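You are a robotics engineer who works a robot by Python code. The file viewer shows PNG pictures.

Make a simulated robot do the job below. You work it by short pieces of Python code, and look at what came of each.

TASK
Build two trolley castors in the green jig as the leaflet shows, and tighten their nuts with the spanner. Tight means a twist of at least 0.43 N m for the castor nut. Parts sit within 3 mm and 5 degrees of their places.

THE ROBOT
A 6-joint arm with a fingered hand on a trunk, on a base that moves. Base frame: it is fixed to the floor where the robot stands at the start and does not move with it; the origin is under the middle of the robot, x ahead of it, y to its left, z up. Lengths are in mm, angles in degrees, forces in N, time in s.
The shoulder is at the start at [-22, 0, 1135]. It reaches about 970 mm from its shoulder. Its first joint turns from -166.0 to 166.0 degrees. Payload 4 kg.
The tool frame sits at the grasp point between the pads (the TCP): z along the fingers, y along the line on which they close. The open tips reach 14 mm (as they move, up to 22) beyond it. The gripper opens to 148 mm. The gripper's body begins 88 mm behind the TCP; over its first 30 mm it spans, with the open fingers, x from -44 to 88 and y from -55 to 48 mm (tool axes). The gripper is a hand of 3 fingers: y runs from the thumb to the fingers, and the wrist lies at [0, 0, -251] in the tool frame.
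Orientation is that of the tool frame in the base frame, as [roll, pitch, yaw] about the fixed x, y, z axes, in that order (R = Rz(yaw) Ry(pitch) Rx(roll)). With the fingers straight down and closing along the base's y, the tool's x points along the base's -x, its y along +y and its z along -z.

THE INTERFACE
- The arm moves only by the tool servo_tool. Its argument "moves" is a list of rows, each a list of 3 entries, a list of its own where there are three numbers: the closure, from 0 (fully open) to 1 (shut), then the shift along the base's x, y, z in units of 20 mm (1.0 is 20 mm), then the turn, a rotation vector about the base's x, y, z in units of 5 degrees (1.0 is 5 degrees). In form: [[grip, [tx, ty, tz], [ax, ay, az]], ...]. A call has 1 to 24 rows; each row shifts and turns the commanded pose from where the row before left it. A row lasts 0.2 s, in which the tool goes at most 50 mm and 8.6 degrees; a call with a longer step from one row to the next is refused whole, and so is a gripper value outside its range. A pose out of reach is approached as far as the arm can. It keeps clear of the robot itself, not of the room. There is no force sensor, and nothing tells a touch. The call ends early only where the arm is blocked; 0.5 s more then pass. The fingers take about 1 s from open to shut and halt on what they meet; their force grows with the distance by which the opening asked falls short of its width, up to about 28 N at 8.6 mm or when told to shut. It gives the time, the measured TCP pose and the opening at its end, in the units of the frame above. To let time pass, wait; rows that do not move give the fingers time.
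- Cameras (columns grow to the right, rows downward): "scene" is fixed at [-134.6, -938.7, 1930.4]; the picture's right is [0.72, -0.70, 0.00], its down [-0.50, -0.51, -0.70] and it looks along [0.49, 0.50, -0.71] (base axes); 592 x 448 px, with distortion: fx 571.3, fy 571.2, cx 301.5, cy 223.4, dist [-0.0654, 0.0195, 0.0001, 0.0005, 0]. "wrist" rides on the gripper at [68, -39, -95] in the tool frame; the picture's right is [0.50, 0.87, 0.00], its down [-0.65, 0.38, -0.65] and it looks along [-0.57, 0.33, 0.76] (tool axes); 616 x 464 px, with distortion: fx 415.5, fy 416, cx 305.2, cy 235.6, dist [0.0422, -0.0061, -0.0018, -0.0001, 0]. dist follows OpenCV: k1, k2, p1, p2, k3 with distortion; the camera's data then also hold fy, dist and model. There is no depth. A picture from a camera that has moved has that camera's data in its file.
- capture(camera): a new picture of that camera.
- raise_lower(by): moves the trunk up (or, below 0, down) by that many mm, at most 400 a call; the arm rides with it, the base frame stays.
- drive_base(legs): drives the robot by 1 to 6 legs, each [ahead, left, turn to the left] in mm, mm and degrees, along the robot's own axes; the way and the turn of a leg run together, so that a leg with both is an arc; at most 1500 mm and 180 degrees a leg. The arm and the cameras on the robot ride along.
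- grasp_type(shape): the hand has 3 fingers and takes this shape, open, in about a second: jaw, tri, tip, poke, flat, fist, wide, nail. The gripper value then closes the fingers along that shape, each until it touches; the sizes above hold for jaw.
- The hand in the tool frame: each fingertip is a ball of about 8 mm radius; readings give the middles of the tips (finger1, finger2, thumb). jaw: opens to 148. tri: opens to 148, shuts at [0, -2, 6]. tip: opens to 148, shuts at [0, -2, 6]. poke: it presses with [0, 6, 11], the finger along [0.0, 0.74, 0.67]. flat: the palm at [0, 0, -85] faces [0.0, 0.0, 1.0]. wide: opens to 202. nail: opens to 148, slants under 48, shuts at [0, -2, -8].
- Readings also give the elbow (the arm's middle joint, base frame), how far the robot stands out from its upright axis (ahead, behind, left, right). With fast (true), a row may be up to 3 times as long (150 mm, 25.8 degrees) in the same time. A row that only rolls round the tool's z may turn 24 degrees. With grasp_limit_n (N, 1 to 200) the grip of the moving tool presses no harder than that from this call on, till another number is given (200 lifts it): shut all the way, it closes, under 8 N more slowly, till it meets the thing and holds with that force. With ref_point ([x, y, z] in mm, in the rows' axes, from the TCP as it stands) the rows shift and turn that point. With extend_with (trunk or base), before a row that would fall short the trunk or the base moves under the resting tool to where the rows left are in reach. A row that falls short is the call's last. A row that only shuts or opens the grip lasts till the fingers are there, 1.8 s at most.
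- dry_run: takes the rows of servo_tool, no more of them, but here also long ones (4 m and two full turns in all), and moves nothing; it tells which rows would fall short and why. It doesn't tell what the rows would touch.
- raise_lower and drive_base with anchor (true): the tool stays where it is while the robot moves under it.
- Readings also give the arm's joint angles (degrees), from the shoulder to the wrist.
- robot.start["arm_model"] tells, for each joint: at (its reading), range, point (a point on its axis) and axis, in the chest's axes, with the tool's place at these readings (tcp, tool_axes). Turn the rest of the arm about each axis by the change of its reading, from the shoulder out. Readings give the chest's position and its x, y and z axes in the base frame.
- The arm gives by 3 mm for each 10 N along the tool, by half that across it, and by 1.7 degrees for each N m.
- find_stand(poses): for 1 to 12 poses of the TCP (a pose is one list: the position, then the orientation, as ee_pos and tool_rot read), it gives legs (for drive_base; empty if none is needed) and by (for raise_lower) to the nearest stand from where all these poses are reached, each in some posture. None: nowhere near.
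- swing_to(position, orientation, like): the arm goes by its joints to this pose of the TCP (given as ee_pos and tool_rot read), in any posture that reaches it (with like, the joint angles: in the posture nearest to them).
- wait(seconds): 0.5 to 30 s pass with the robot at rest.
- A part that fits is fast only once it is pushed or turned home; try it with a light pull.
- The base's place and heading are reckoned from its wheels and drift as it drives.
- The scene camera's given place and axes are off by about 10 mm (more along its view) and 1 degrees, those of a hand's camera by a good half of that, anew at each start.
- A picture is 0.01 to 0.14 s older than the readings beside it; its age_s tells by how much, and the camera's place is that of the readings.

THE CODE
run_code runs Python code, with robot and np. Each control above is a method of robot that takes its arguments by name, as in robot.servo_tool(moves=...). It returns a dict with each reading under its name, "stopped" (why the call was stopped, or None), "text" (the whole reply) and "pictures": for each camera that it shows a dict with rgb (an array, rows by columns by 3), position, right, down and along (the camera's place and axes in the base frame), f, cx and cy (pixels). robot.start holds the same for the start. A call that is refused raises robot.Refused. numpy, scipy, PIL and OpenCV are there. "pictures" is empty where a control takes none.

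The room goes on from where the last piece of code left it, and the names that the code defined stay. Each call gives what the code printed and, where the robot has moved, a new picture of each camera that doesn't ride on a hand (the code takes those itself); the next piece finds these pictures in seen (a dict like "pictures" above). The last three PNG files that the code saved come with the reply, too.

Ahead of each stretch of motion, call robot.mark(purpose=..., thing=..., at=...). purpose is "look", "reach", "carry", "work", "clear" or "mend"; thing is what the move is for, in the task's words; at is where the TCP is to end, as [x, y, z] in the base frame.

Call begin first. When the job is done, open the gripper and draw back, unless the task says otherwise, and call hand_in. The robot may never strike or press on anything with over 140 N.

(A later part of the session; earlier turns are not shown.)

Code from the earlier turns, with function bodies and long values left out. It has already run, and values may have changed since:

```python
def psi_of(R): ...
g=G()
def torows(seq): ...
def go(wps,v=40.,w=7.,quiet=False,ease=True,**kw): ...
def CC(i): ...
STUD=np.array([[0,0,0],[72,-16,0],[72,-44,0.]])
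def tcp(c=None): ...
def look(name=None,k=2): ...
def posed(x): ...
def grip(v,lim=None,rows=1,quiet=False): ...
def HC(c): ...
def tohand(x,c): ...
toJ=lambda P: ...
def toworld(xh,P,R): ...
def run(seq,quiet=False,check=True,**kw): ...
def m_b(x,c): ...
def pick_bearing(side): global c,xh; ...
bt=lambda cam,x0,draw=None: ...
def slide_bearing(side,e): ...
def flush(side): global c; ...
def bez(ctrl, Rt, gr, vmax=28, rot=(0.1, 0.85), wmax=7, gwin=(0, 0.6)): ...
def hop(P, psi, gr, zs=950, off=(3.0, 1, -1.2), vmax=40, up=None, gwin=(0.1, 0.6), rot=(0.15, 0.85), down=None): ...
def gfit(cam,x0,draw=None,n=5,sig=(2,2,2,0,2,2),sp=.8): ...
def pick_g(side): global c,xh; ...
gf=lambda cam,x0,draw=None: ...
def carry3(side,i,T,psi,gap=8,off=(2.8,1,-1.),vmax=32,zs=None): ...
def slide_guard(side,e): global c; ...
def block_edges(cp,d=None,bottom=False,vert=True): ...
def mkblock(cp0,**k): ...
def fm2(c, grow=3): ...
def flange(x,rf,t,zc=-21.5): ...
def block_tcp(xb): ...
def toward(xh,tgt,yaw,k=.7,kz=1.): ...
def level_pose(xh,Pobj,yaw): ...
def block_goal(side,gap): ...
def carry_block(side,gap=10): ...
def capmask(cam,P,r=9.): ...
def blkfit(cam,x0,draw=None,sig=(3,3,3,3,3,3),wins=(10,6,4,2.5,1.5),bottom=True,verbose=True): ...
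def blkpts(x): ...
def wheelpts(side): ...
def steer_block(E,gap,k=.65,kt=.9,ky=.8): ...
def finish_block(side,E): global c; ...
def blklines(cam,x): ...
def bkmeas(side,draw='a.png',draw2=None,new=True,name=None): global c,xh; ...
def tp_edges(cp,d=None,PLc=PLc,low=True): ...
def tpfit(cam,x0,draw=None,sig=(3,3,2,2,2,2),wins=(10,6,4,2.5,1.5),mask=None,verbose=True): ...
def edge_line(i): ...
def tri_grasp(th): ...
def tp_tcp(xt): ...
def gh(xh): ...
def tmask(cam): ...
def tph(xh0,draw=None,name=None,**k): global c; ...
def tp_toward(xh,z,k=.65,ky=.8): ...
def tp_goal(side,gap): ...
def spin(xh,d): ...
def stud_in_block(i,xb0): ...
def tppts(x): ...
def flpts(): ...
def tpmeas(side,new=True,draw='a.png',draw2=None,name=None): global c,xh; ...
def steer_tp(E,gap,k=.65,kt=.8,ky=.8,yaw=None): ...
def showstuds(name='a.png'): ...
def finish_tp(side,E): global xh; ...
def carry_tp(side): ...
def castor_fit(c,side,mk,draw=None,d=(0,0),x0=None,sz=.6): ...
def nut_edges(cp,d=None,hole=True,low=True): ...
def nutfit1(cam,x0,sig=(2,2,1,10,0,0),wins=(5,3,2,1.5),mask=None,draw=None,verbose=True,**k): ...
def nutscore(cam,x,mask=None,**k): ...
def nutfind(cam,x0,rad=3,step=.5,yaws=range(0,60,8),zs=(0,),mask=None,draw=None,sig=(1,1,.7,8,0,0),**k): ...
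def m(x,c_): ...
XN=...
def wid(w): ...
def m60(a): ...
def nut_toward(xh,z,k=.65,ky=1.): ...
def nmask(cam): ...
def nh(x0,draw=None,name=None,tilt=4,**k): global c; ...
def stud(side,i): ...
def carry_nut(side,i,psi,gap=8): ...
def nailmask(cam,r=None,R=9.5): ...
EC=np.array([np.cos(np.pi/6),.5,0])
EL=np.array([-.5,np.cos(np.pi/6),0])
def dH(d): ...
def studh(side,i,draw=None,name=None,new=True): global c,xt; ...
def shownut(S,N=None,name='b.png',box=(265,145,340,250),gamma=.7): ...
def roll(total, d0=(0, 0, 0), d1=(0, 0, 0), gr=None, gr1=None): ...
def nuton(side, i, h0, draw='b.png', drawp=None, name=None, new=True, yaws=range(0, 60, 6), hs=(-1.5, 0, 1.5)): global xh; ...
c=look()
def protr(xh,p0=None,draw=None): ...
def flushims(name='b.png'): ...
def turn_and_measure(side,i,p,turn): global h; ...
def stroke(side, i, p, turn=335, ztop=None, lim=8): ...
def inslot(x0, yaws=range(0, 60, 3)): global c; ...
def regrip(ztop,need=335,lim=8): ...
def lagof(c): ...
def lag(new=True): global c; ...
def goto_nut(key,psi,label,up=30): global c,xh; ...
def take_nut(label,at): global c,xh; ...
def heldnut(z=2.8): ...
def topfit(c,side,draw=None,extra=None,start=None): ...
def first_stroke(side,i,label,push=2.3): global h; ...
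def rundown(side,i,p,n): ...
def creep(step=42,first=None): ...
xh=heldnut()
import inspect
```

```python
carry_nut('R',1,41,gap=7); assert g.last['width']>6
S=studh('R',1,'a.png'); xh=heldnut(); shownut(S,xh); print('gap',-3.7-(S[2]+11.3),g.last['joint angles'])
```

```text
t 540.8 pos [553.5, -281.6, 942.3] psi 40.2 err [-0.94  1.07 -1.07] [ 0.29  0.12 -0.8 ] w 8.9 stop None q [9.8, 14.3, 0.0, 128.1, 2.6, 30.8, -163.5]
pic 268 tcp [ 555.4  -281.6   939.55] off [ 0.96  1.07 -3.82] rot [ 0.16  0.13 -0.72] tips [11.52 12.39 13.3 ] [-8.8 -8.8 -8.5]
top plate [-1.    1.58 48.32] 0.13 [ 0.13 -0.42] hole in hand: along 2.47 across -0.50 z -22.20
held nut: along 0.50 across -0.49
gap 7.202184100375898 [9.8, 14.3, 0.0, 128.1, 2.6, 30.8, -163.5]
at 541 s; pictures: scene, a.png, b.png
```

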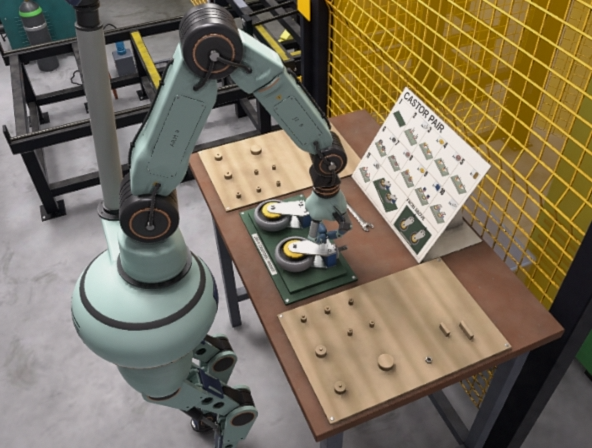

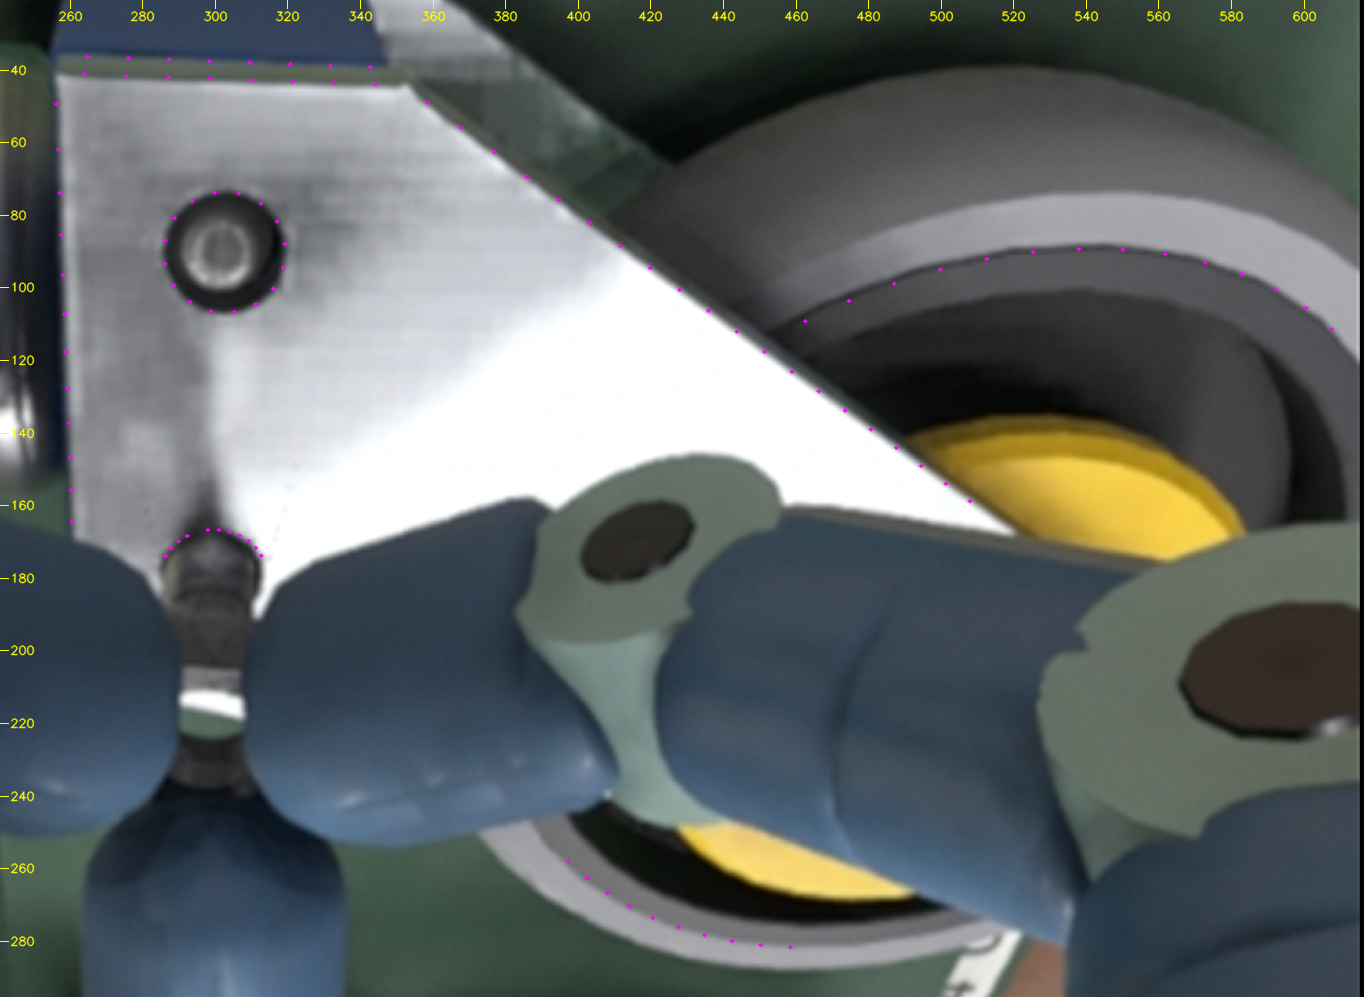

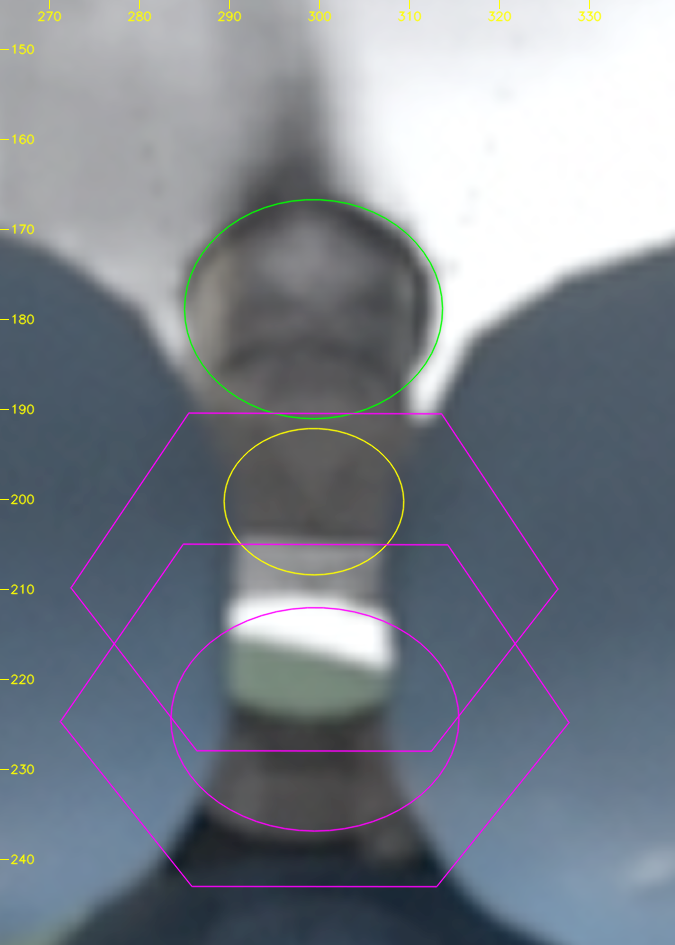

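```python
d=(S-xh[:3]);d[2]=0
go([(g.P+dH(.68*d+[0,0,-4]),g.R,g.grip)],v=2.5,ease=False)
S=studh('R',1,None); xh=heldnut(); shownut(S,xh); print('gap',-3.7-(S[2]+11.3))
```

```text
t 541.5 pos [554.6, -280.2, 936.1] psi 40.2 err [-0.28  1.21 -3.27] [ 0.29  0.12 -0.8 ] w 8.6 stop None q [9.6, 14.8, 0.0, 128.3, 2.5, 30.1, -163.2]
pic 269 tcp [ 555.33 -279.53  936.93] off [ 0.45  1.88 -2.44] rot [ 0.14  0.11 -0.71] tips [11.52 13.14 12.4 ] [-8.8 -8.6 -7.2]
top plate [-1.63  1.94 49.98] 0.26 [ 0.19 -0.31] hole in hand: along 1.10 across -0.65 z -18.08
held nut: along 0.50 across -0.36
gap 3.0801299078310924
at 542 s; pictures: scene, b.png
```

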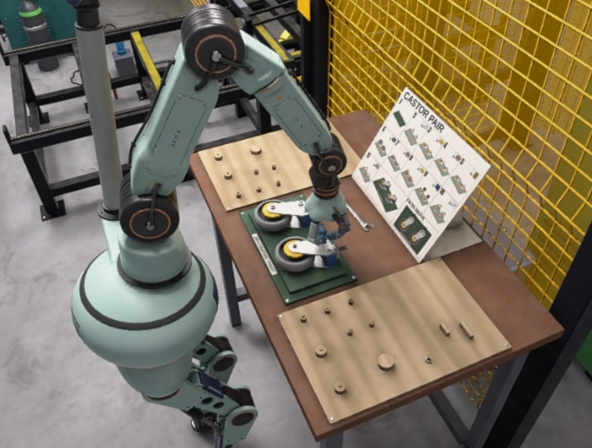

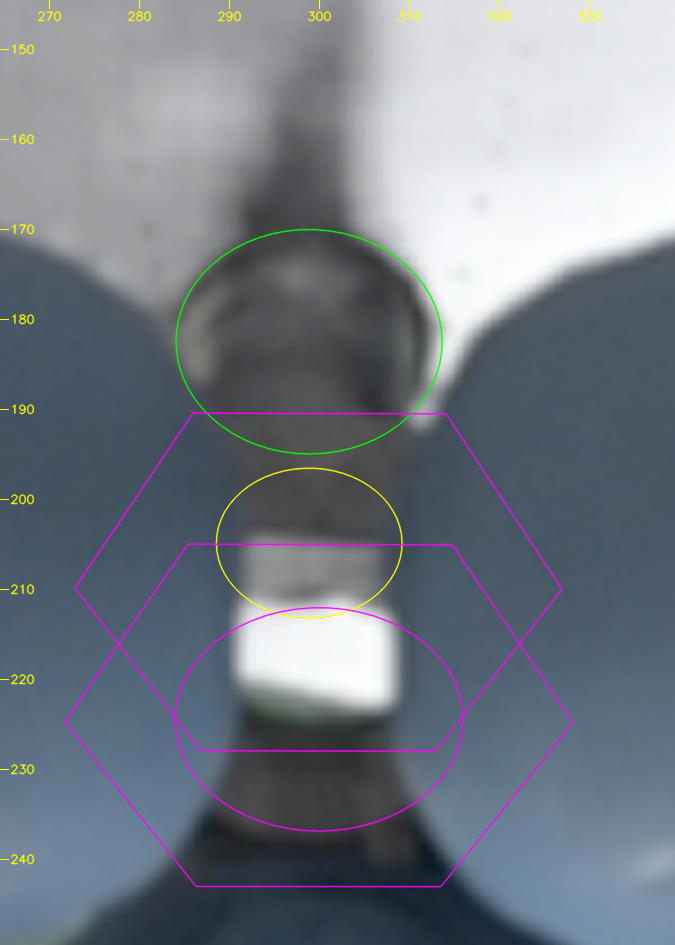

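```python
d=(S-xh[:3]);d[2]=0
P1=g.P+dH(.6*d+[0,0,-1.7]);go([(P1,g.R,g.grip),(P1+[0,0,-6.9],g.R,g.grip)],v=1.8,ease=False)
S=studh('R',1,None); xh=heldnut(); shownut(S,xh); print('gap',-3.7-(S[2]+11.3))
```

```text
t 542.7 pos [553.9, -281.4, 930.1] psi 40.1 err [-1.26 -0.27 -0.67] [ 0.29  0.12 -0.9 ] w 7.5 stop None q [9.6, 15.9, 0.0, 128.4, 2.7, 28.9, -163.4]
pic 270 tcp [ 556.92 -280.41  929.03] off [ 1.75  0.72 -1.74] rot [ 0.12  0.06 -0.79] tips [ 9.94 12.44 12.4 ] [-8.2 -8.  -7.2]
top plate [-0.19  1.76 49.46] 0.31 [ 0.16 -0.43] hole in hand: along 1.25 across -0.28 z -10.56
held nut: along 0.00 across -0.23
gap -4.44489586664758
at 543 s; pictures: scene, b.png
```

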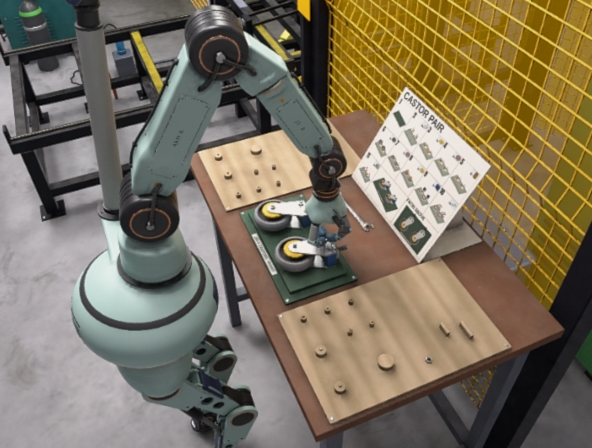

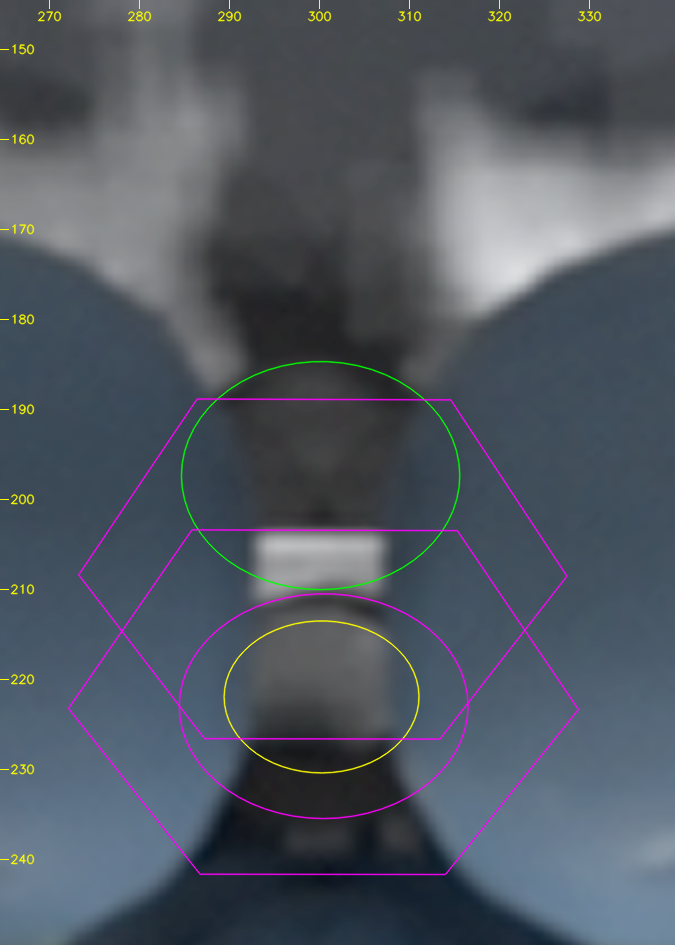

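```python
p=first_stroke('R',1,'nut on the right castor\'s rear stud'); flushims(); print(p)
```

```text
turned 328.4 8.1 (array([10.47, 12.06, 12.4 ]), array([-8.3, -8.9, -7.2]))
pic 271 tcp [ 554.94 -279.57  926.59] off [-0.33  1.59 -1.89] rot [ 0.01 -0.08 -0.32] tips [17.96 17.66 18.6 ] [-9.  -8.4 -7.8]
top plate [-1.17  1.32 50.94] -0.52 [-0.42 -0.66] hole in hand: along -0.86 across -0.80 z -5.96
nut in hand: along -0.42 across -1.09 z 3.42 yaw 30.4 | gap to plate 2.89 | world yaw 42.6 | score 6.12
stud above nut 0.7
0.7000000000000028
at 548 s; pictures: scene, b.png
```

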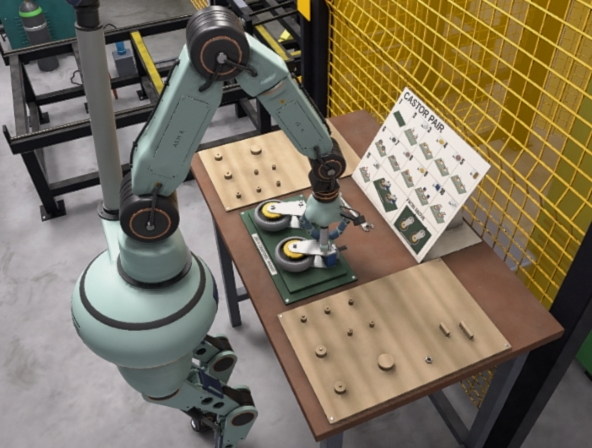

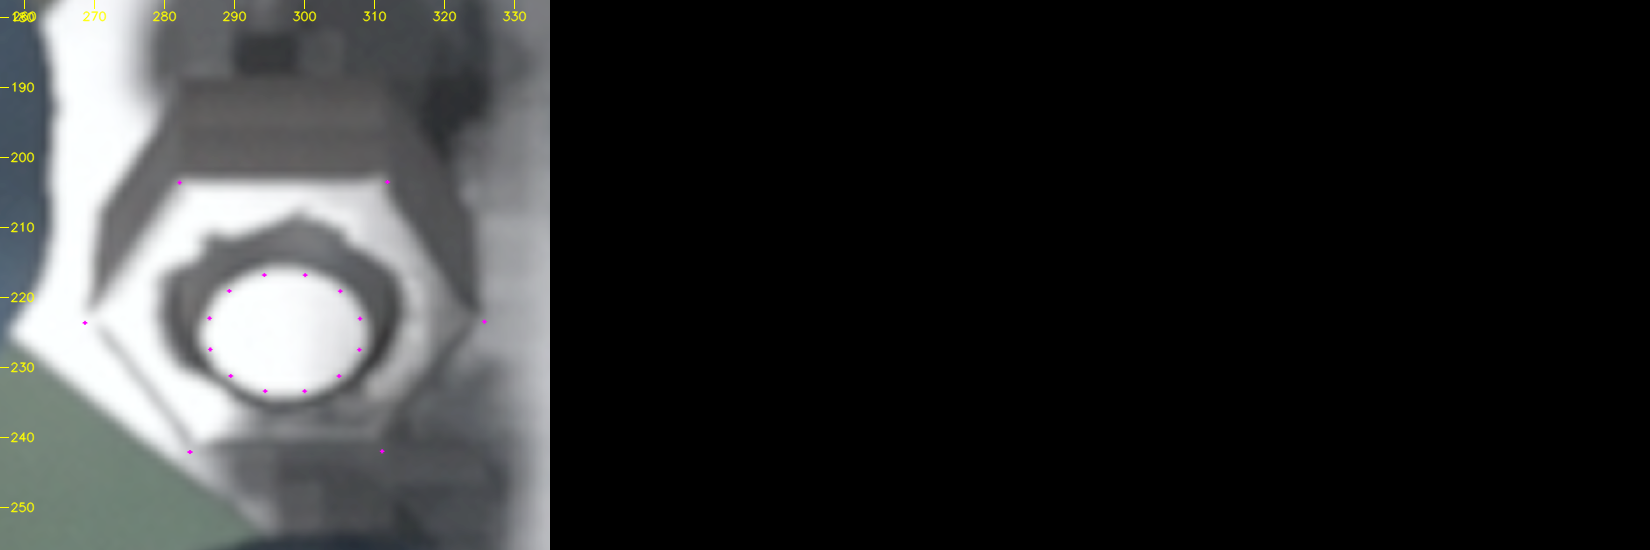

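```python
p=rundown('R',1,p,3); flushims(); print(p)
```

```text
turned 301 widths 10.4 9.2 tips [12.49 11.68 11.7 ] [-9.1 -8.8 -8.8] j7 165.1
pic 272 tcp [ 556.43 -280.92  922.36] off [ 0.58  0.33 -1.54] rot [ 0.07 -0.13 -0.22] tips [19.06 19.15 18.81] [-9.3 -9.3 -9.2]
top plate [-1.42  0.64 49.97] -0.05 [-0.26 -0.59] hole in hand: along 0.76 across 0.52 z -2.89
nut in hand: along 1.13 across 0.49 z 4.71 yaw 30.1 | gap to plate 1.11 | world yaw 41.8 | score 6.13
stud above nut 2.1
turned 299 widths 12.7 11.6 tips [11.85 11.05 13.2 ] [-8.5 -9.6 -8.7] j7 164.8
pic 273 tcp [ 556.67 -278.55  917.55] off [ 1.17  2.19 -3.88] rot [ 0.11  0.01 -0.38] tips [17.75 16.95 18.1 ] [ -9.  -10.1  -9.4]
top plate [-0.68  1.32 49.58] -0.52 [-0.46 -0.66] hole in hand: along -1.76 across 0.69 z 1.74
nut in hand: along -1.38 across 0.45 z 9.12 yaw 38.0 | gap to plate 0.88 | world yaw 50.5 | score 5.79
stud above nut 2.6
nut stopped following
2.600000000000005
at 565 s; pictures: scene, b.png
```

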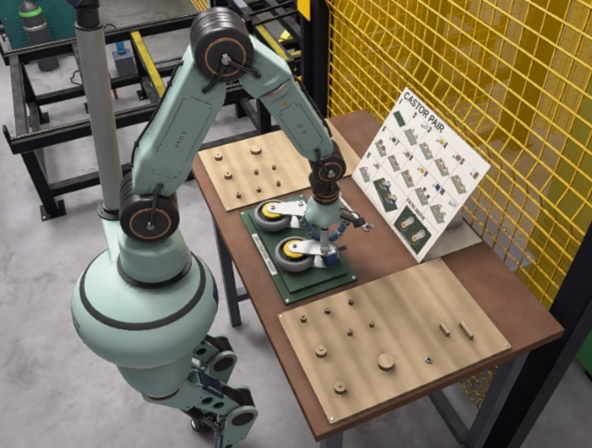

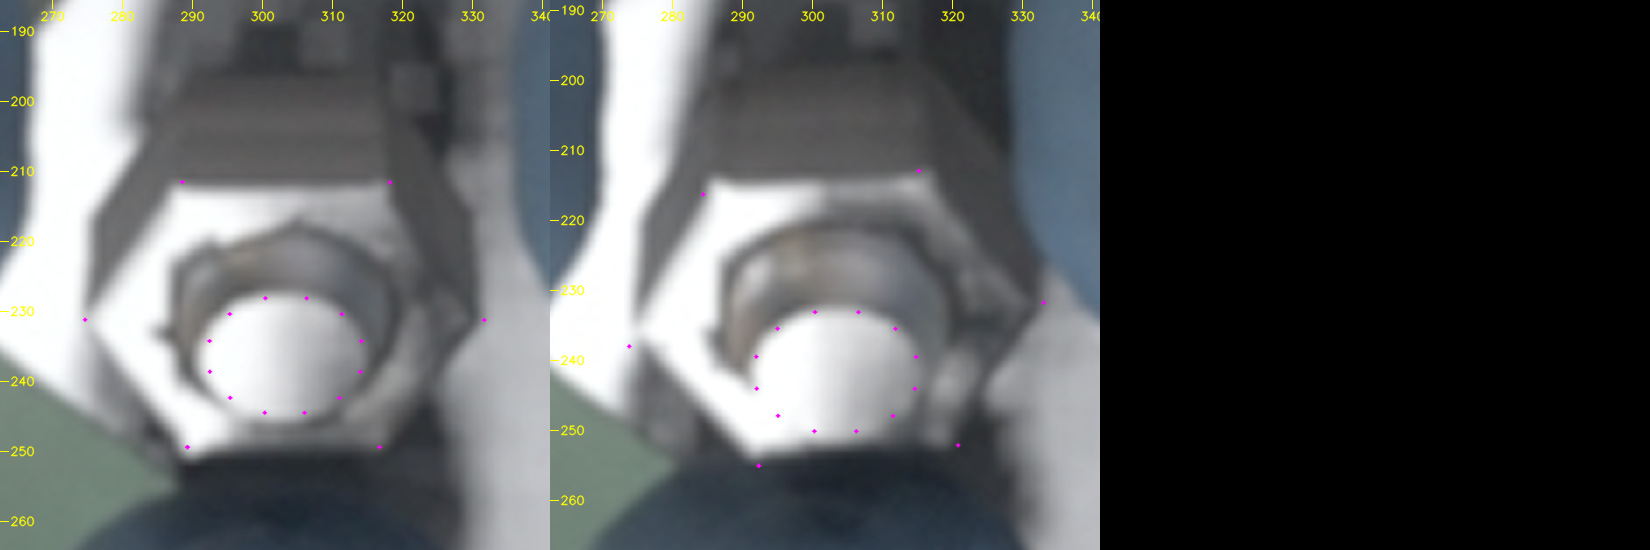

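```python
h=nuton('R',1,1.5,'a.png','b.png',new=False,yaws=(27,30,33)); p=protr(xh,3,True); flushims('c.png'); print(g.P,toJ(g.P))
```

```text
top plate [-0.68  1.32 49.58] -0.52 [-0.46 -0.66] hole in hand: along -1.76 across 0.69 z 1.74
nut in hand: along -1.36 across 0.44 z 9.10 yaw 38.0 | gap to plate 0.85 | world yaw 50.5 | score 5.79
stud above nut 2.7
[ 555.5  -280.75  921.43] [ 70.47 -15.95  52.75]
at 565 s; pictures: b.png, a.png, c.png
```

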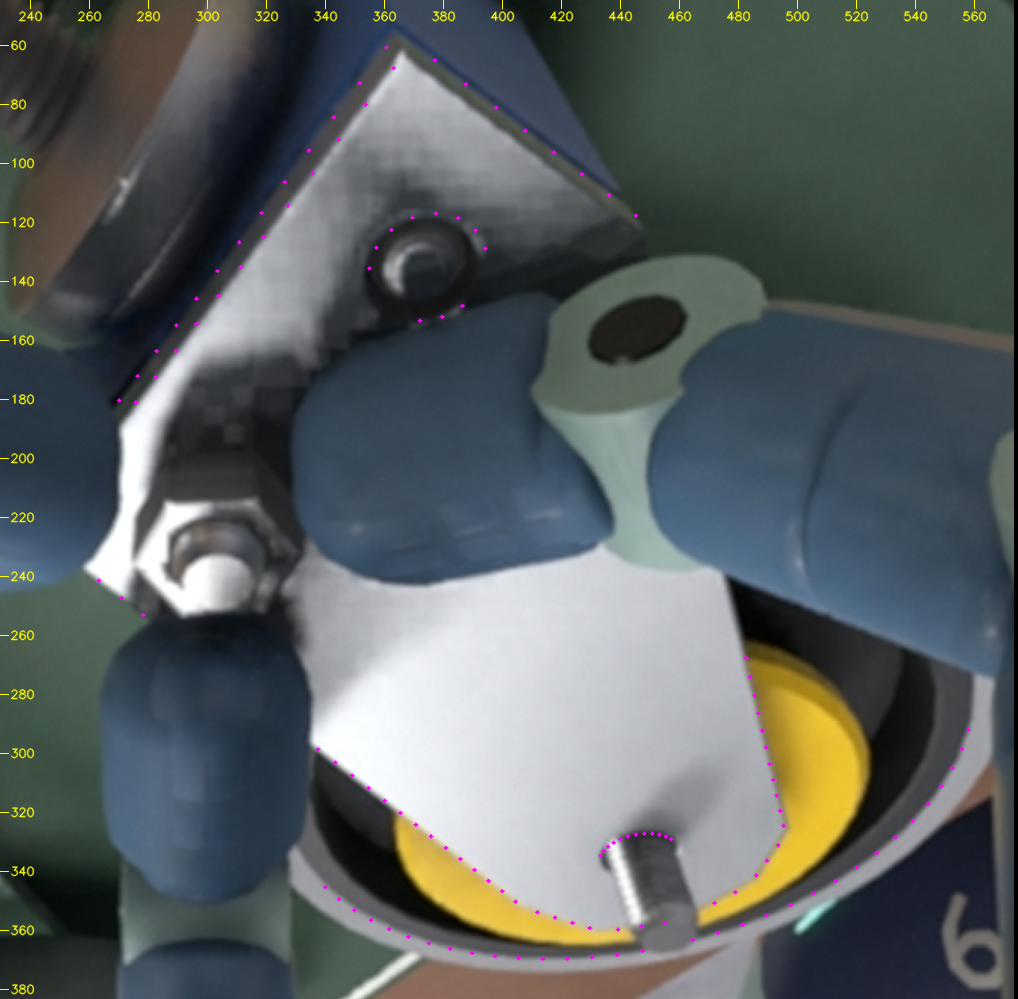

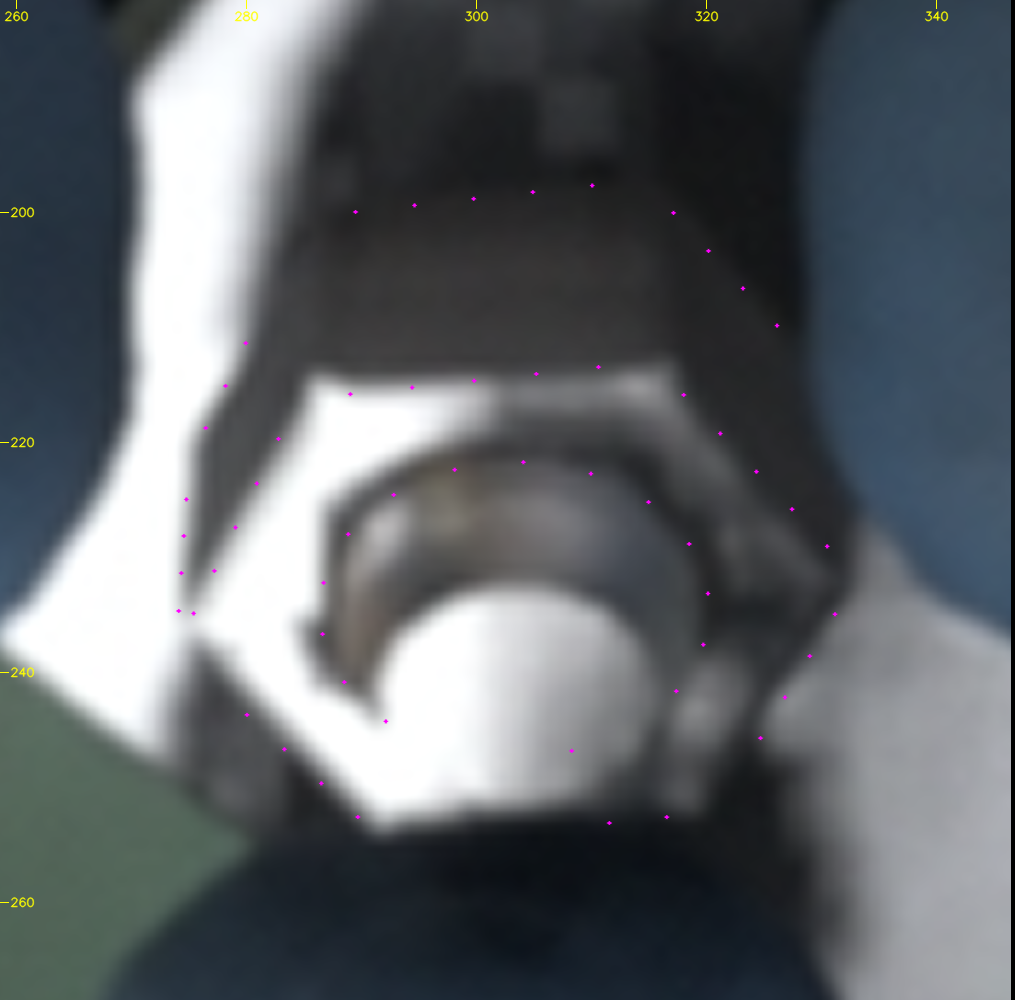

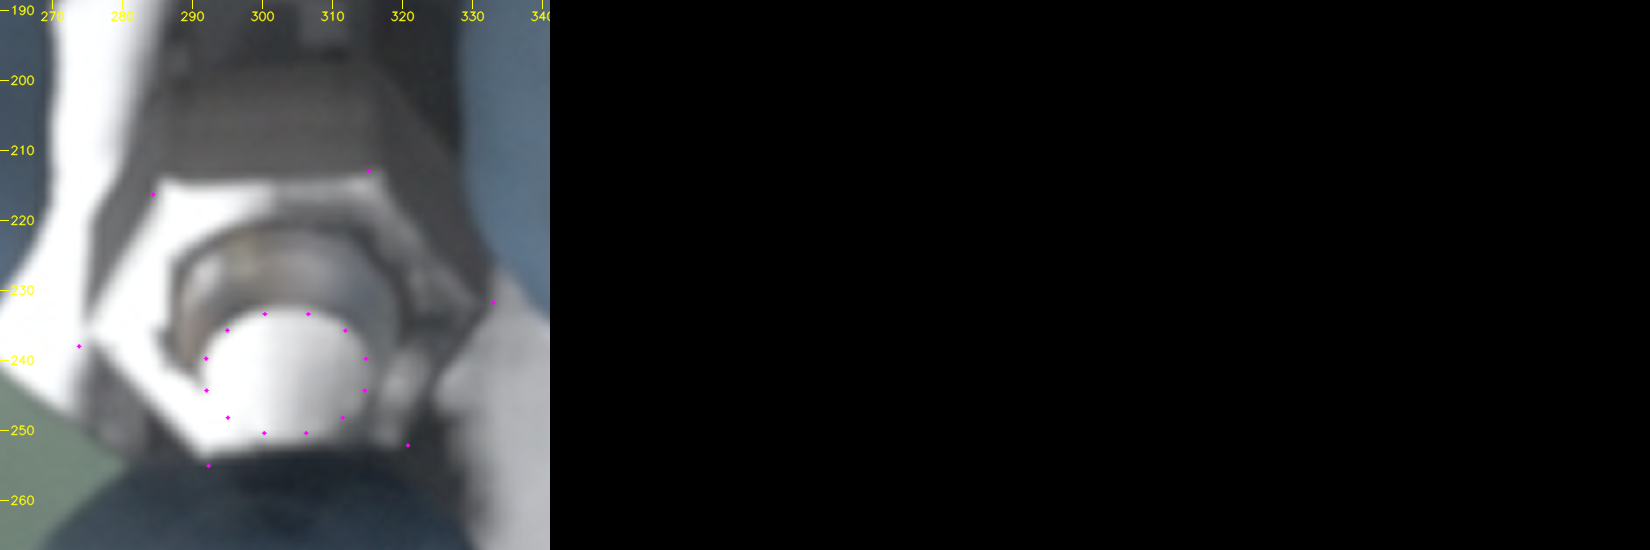

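```python
src=inspect.getsource(topfit);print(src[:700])
exec(src.replace('def topfit','def topfitz').replace('sg=(2,2,.8,.7,.3,.3)','sg=(5,5,5,.7,.2,.2)'))
for i in (269,270,271,272,273):
    cc=CC(i);x=topfitz(cc,'R');P,R=posed(x);S_=P+R@STUD[1];print(i,'along %.2f across %.2f z %.2f'%(S_@EC,S_@EL,S_[2]),x[3:],tcp(cc)[0],g.score)
```

```text
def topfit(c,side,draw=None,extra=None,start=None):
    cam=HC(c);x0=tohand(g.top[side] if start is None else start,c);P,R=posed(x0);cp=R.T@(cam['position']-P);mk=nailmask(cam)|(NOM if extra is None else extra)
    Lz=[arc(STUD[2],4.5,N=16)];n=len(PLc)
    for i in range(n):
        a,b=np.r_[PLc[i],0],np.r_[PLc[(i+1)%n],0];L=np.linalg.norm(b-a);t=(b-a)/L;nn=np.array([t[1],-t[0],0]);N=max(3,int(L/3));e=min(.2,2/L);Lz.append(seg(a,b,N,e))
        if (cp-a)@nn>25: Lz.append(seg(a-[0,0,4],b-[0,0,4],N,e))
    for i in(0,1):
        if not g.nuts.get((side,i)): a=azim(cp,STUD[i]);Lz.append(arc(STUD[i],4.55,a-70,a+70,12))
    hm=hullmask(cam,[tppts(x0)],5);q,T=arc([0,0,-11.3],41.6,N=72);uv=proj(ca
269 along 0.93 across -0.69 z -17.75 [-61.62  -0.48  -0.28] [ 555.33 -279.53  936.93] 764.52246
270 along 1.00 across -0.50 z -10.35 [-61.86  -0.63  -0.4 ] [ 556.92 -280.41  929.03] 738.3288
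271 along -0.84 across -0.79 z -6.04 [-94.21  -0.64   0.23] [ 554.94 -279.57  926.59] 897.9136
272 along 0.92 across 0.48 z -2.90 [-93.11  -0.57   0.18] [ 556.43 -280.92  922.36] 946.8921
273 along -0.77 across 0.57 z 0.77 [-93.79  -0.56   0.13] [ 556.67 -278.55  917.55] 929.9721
at 565 s; pictures: none, as the robot has not moved
```

```python
xh=np.r_[-.8*EC+.5*EL+[0,0,8.6],33,0,0]
p=stroke('R',1,2.9,ztop=6.3); flushims()
x=topfitz(c,'R');P,R=posed(x);S_=P+R@STUD[1];print(S_@EC,S_@EL,S_[2])
```

```text
turned 304 widths 11.4 10.2 tips [11.23 12.34 12.  ] [-9.3 -9.4 -8.8] j7 165.2
pic 274 tcp [ 555.34 -280.81  923.22] off [-0.    0.38 -0.51] rot [ 0.22  0.11 -0.5 ] tips [18.63 18.65 18.8 ] [-8.1 -8.2 -7.1]
top plate [-1.94  1.24 50.91] -0.12 [-0.2  -0.36] hole in hand: along 1.14 across -0.37 z -3.12
nut in hand: along 1.11 across -0.47 z 3.36 yaw 30.6 | gap to plate -0.02 | world yaw 42.1 | score 5.61
stud above nut 4.0
1.1458681125652215 -0.3730302495561565 -3.129286411690759
at 575 s; pictures: scene, b.png
```

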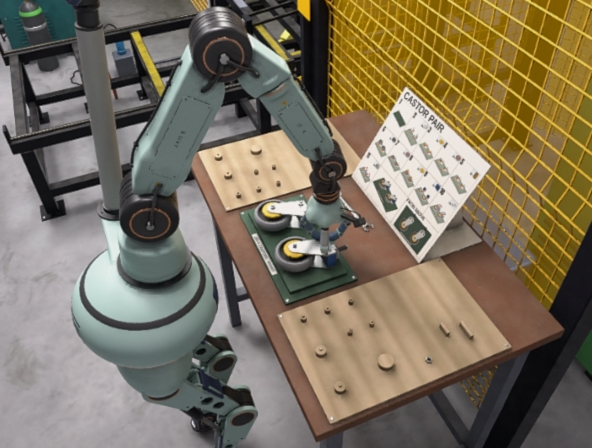

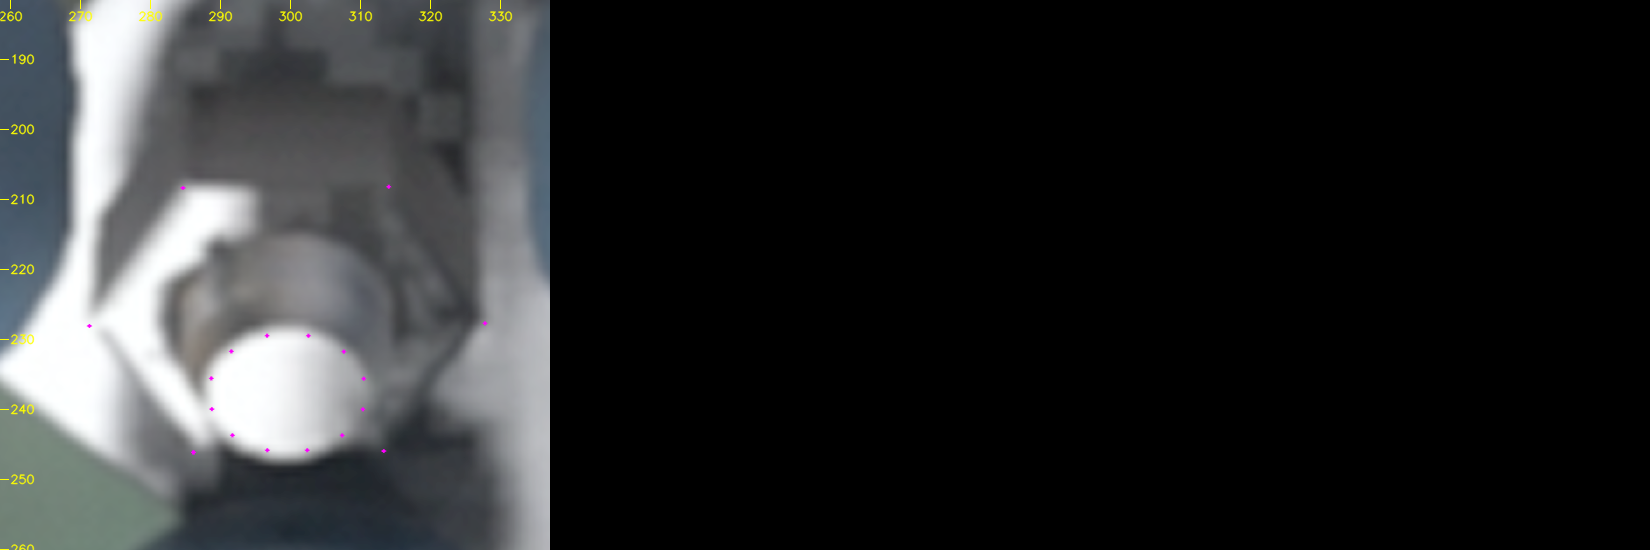

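```python
regrip(4.3,need=290); r=creep(first=130); flushims(); print(r)
```

```text
pic 275 tcp [ 555.76 -279.96  922.18] off [ 0.3   0.64 -0.61] rot [-0.13  0.01 -0.46] tips [12.59 12.24 11.81] [-10.1  -8.7  -9.1]
lag 0 (334.0) width 10.7 j7 -4.3
pic 276 tcp [ 556.74 -281.72  922.88] off [ 1.28 -1.12  0.09] rot [-0.22 -0.18 -0.18] tips [12.59 12.38 11.81] [-10.1  -9.3  -9.1]
lag 0 (113.5) width 10.7 j7 37.1
pic 277 tcp [ 556.3  -281.07  922.22] off [ 0.84 -0.47 -0.57] rot [-0.43 -0.05 -0.34] tips [12.59 12.38 11.81] [-10.1  -9.3  -9.1]
lag 0 (38.6) width 10.9 j7 79.8
pic 278 tcp [ 555.2  -281.16  922.22] off [-0.26 -0.56 -0.57] rot [ 0.21 -0.21 -0.26] tips [10.96 12.38 11.81] [-10.   -9.3  -9.1]
lag -13 (11.2) width 10.2 j7 120.1
True
at 584 s; pictures: scene, b.png
```

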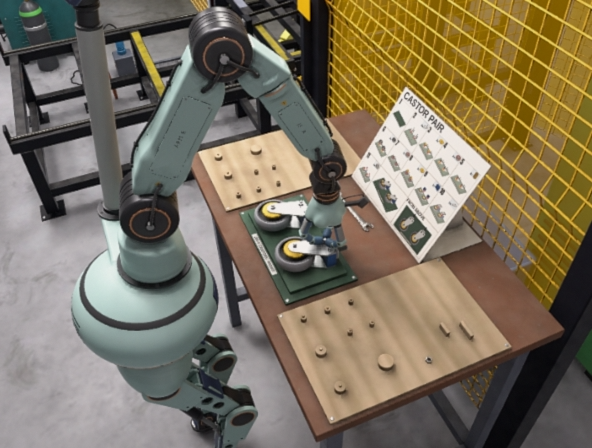

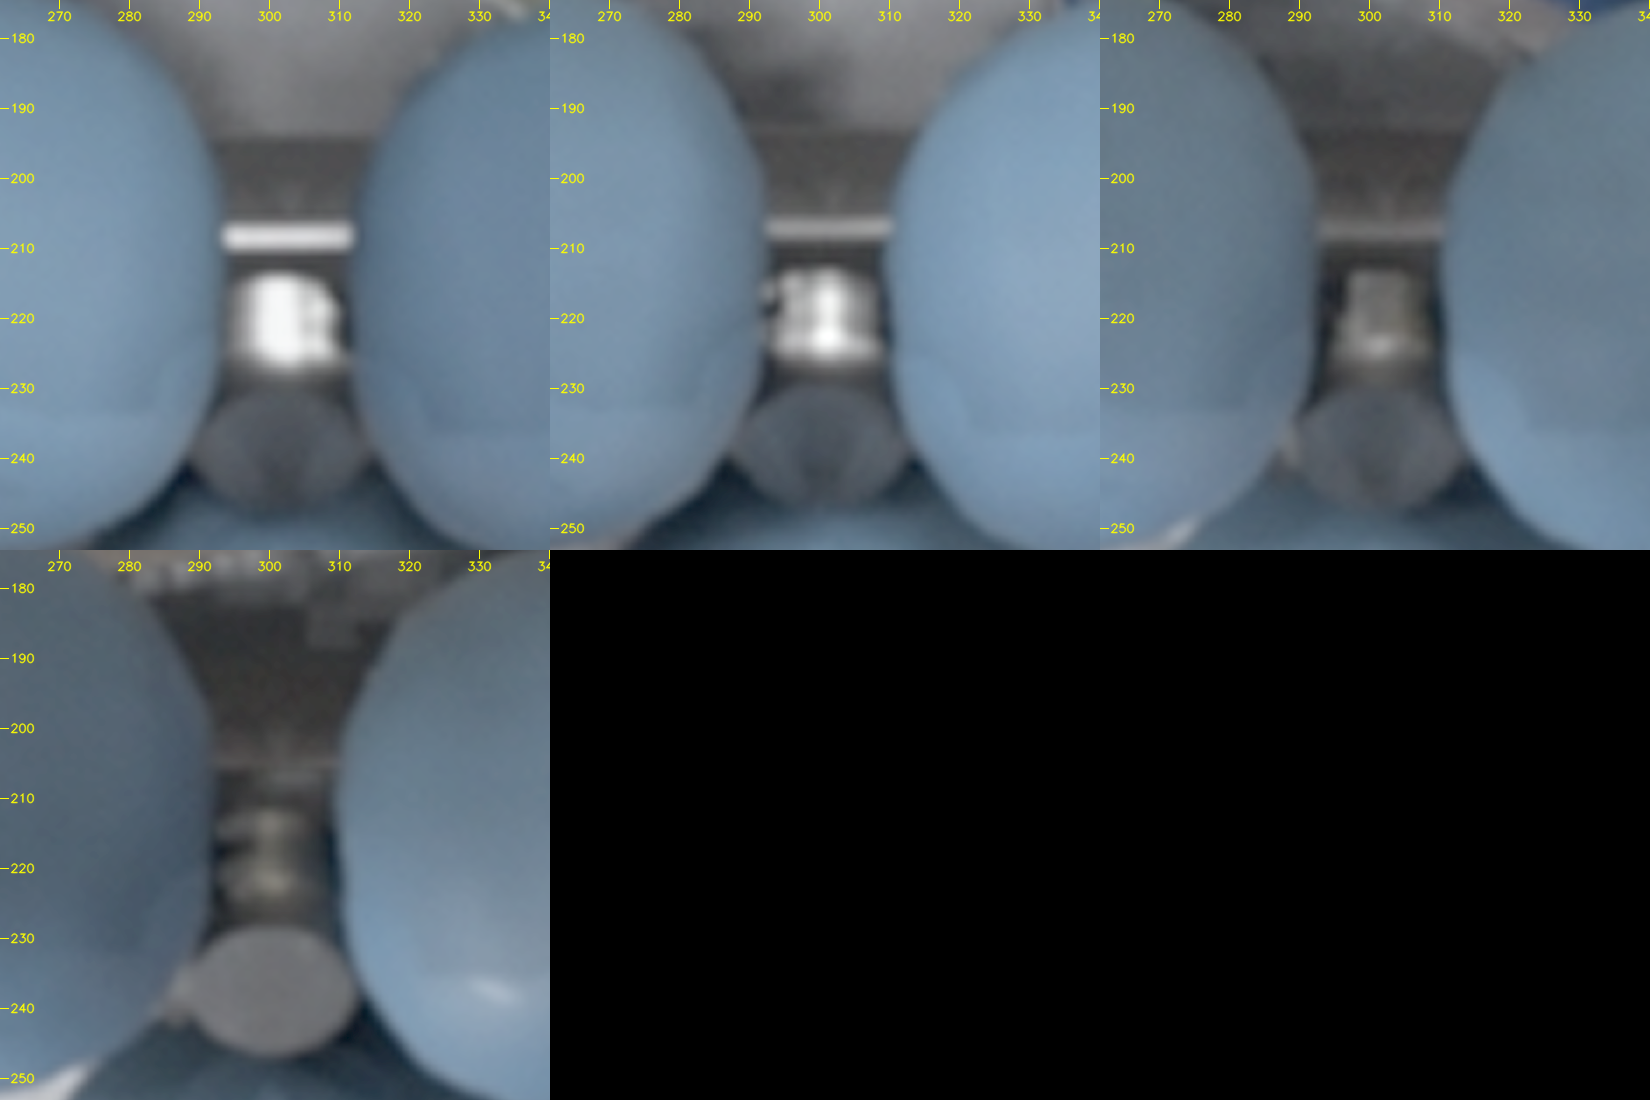

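```python
run(roll(-45),quiet=True);lag()
grip(wid(22),quiet=True);h=nuton('R',1,0.3,None);p=protr(xh,5,True);flushims()
```

```text
pic 279 tcp [ 556.91 -280.48  922.96] off [1.45 0.12 0.17] rot [-0.36  0.13 -0.42] tips [ 8.73 13.26 13.5 ] [-10.8  -7.5  -8. ]
lag 15 (26.4) width 9.4 j7 166.5
pic 280 tcp [ 556.42 -279.98  921.95] off [ 0.96  0.62 -0.84] rot [-0.36  0.1  -0.47] tips [18.44 20.31 18.5 ] [-8.5 -8.2 -8.3]
top plate [-1.13  1.62 50.21] -0.41 [-0.41 -0.28] hole in hand: along 0.18 across 0.23 z -2.47
nut in hand: along -0.01 across -0.07 z 3.49 yaw 53.6 | gap to plate -0.53 | world yaw 4.8 | score 5.94
stud above nut 5.1
at 587 s; pictures: scene, b.png
```

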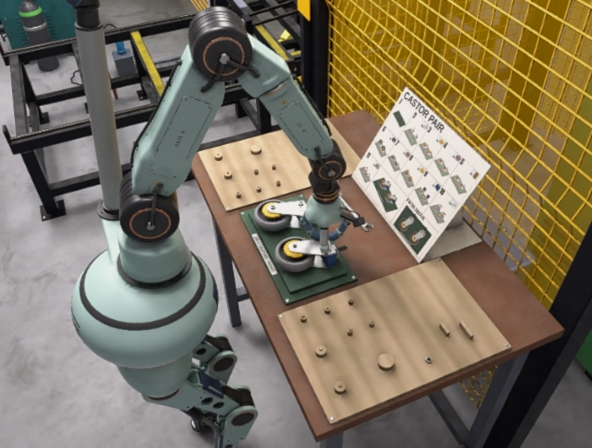

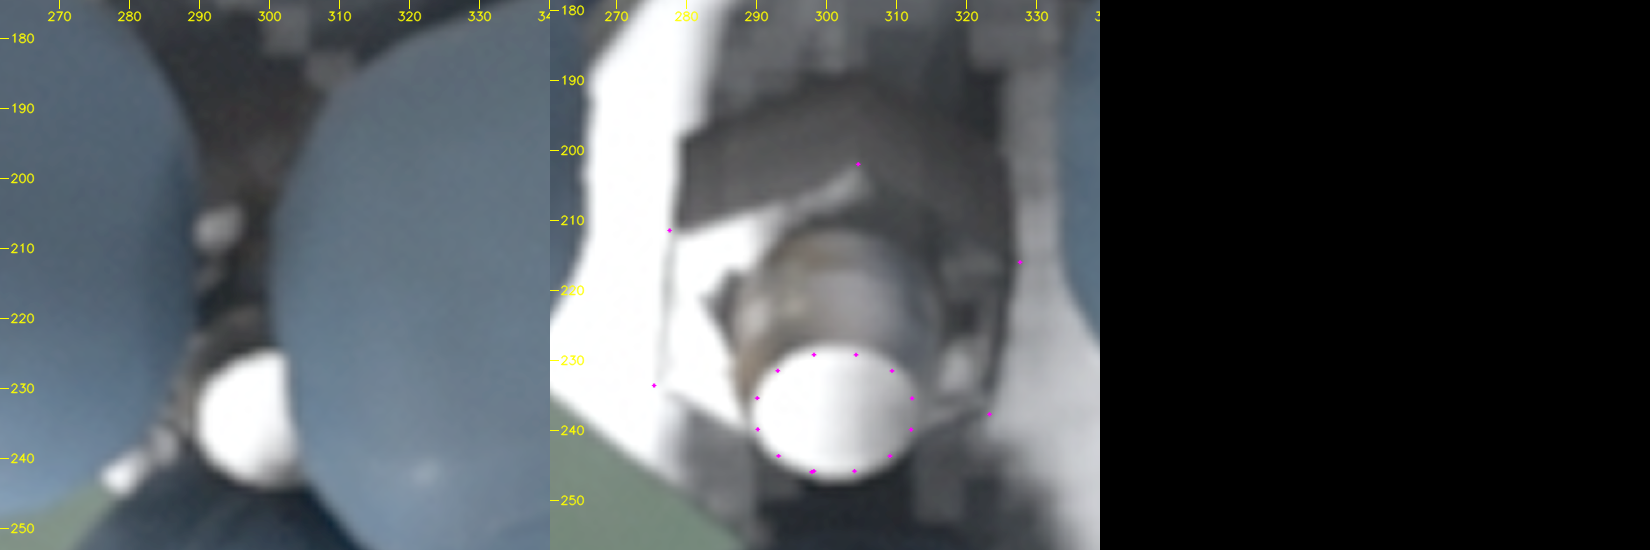

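```python
g.nyaw[('R',1)]=4.8
src=inspect.getsource(hop)
src=src.replace('def hop(P,psi,gr,','def hopw(P,psi,gr,way,').replace("ang=np.degrees(Rot.from_matrix(Rt@g.R.T).magnitude())","ang=abs(way)").replace("slerp(g.R,Rt,a*a*(3-2*a))","Rz(way*ease_(a))@slerp(g.R,Rz(-way)@Rt,ease_(a))").replace("ang*1.5/7.8","ang*1.2/8.0")
def ease_(a,e=1/6):
    v=1/(1-e);return v*a*a/(2*e) if a<e else (1-v*(1-a)**2/(2*e) if a>1-e else v*(a-e/2))
exec(src)
way=(-105-psi_of(g.R))%360;print(way)
seq=hopw(XN['Rn2'][:3]+[0,0,14],-105,wid(26),way,zs=950,up=30,off=(.3,.3,-1.8),gwin=(.1,.6));print(len(seq),np.abs(np.array([np.linalg.norm(r[2]) for r in torows(seq)])).max()*5)
robot.mark(purpose='reach',thing='nut for the right castor\'s axle',at=[float(v) for v in XN['Rn2'][:3]-[0,0,3.5]])
run(seq,grasp_limit_n=10)
c=look();x0=tohand(XN['Rn2'],c);xh=nutfind(HC(c),x0*[1,1,1,0,0,0],rad=4,yaws=np.array([-8,0,8])+x0[3]%60,zs=(-1,0,1),sig=(1,1,.7,8,0,0),draw='a.png');print(xh,toworld(xh,*tcp()))
```

```text
183.35899704626286
45 7.926681138422495
t 596.6 pos [501.3, -641.2, 877.9] psi -105.6 err [-1.9  0.8 -0.7] [ 0.02 -0.32 -0.6 ] w 25.3 stop None q [42.7, 49.4, 0.0, 75.4, 6.6, 50.1, -52.4]
pic 281 tcp [ 503.13 -642.05  876.73] off [-0.07 -0.05 -1.87] rot [ 0.12 -0.26 -0.6 ] tips [20.68 20.45 20.91] [-7.6 -8.1 -8.2]
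efit n 69 med 0.18 in 0.91 x [  0.96   1.31 -14.31  30.62   0.     0.  ] sd [0.18 0.1  0.3  0.78 0.   0.  ]
[  0.96   1.31 -14.31  30.62   0.     0.  ] [ 504.2  -643.3   862.42  -74.98    0.12   -0.26]
at 597 s; pictures: scene, a.png
```

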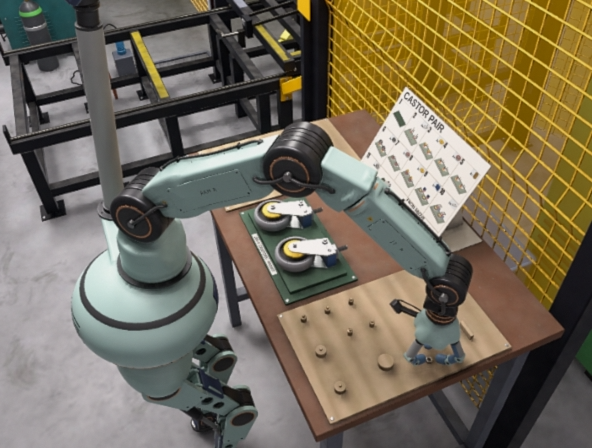

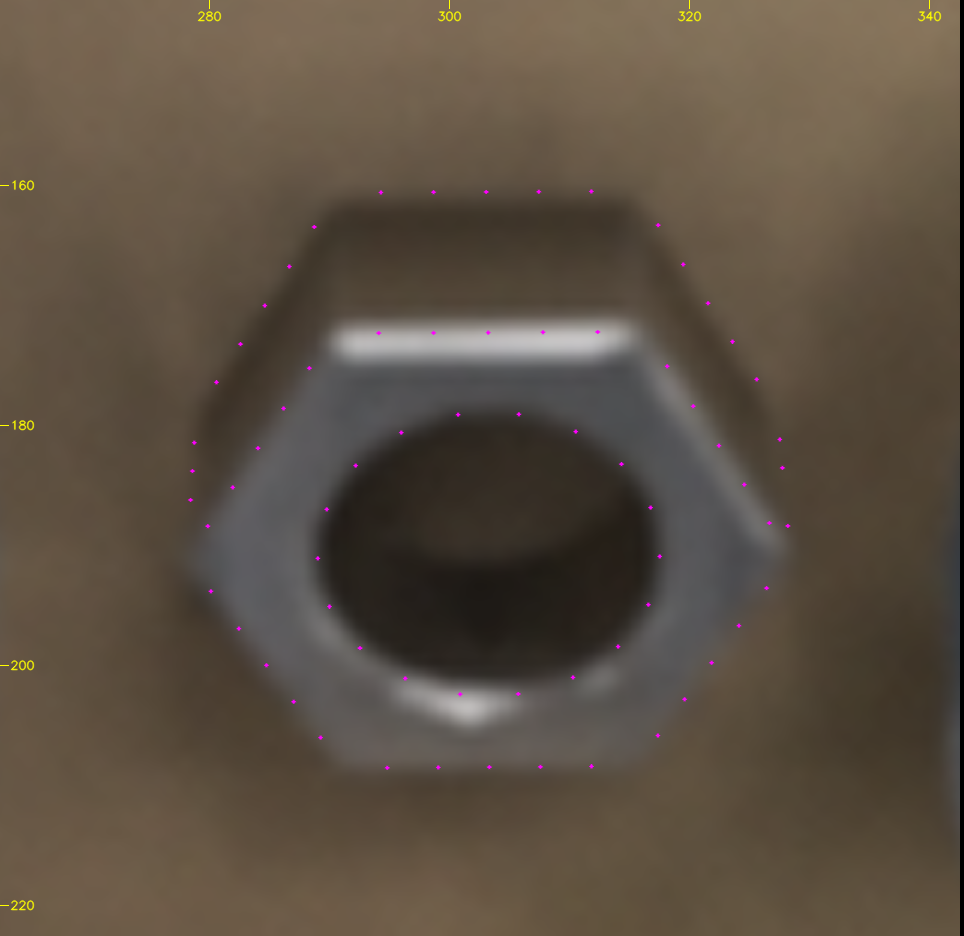

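```python
take_nut('nut for the right castor\'s axle',stud('R',0)); xh=heldnut()
```

```text
t 597.7 pos [502.2, -642.6, 860.6] psi -105.6 err [-1.61  0.16 -0.09] [ 0.02 -0.32 -0.6 ] w 25.3 stop None q [42.5, 51.3, 0.0, 74.8, 6.7, 48.8, -52.4]
pic 282 tcp [ 504.11 -640.98  858.81] off [ 0.3   1.78 -1.88] rot [ 0.22 -0.29 -0.57] tips [20.68 20.45 20.91] [-7.6 -8.1 -8.2]
efit n 68 med 0.17 in 0.78 x [-1.09  0.09  4.19 30.95  0.    0.  ] sd [0.16 0.09 0.22 0.67 0.   0.  ]
[-1.06  0.12  4.14 30.95  0.    0.  ]
t 599.0 pos [502.8, -641.2, 860.7] psi -105.6 err [-1.01  1.56  0.01] [ 0.02 -0.32 -0.6 ] w 9.1 stop None q [42.5, 51.3, 0.0, 74.8, 6.7, 48.8, -52.4]
t 600.3 pos [501.8, -642.9, 878.9] psi -105.6 err [-2.01 -0.14 -1.79] [ 0.02 -0.32 -0.6 ] w 9.0 stop None q [42.6, 49.4, 0.0, 74.9, 6.5, 50.5, -52.3]
pic 283 tcp [ 504.   -642.13  879.33] off [ 0.19  0.63 -1.36] rot [ 0.12 -0.24 -0.52] tips [12.45 11.03 11.7 ] [-8.7 -9.6 -8.9]
9.0 [[10.8, 6.2, -8.7], [-9.5, 5.6, -9.6], [0.1, -11.7, -8.9]]
held nut: along -0.10 across 0.41
at 600 s; pictures: scene, b.png
```

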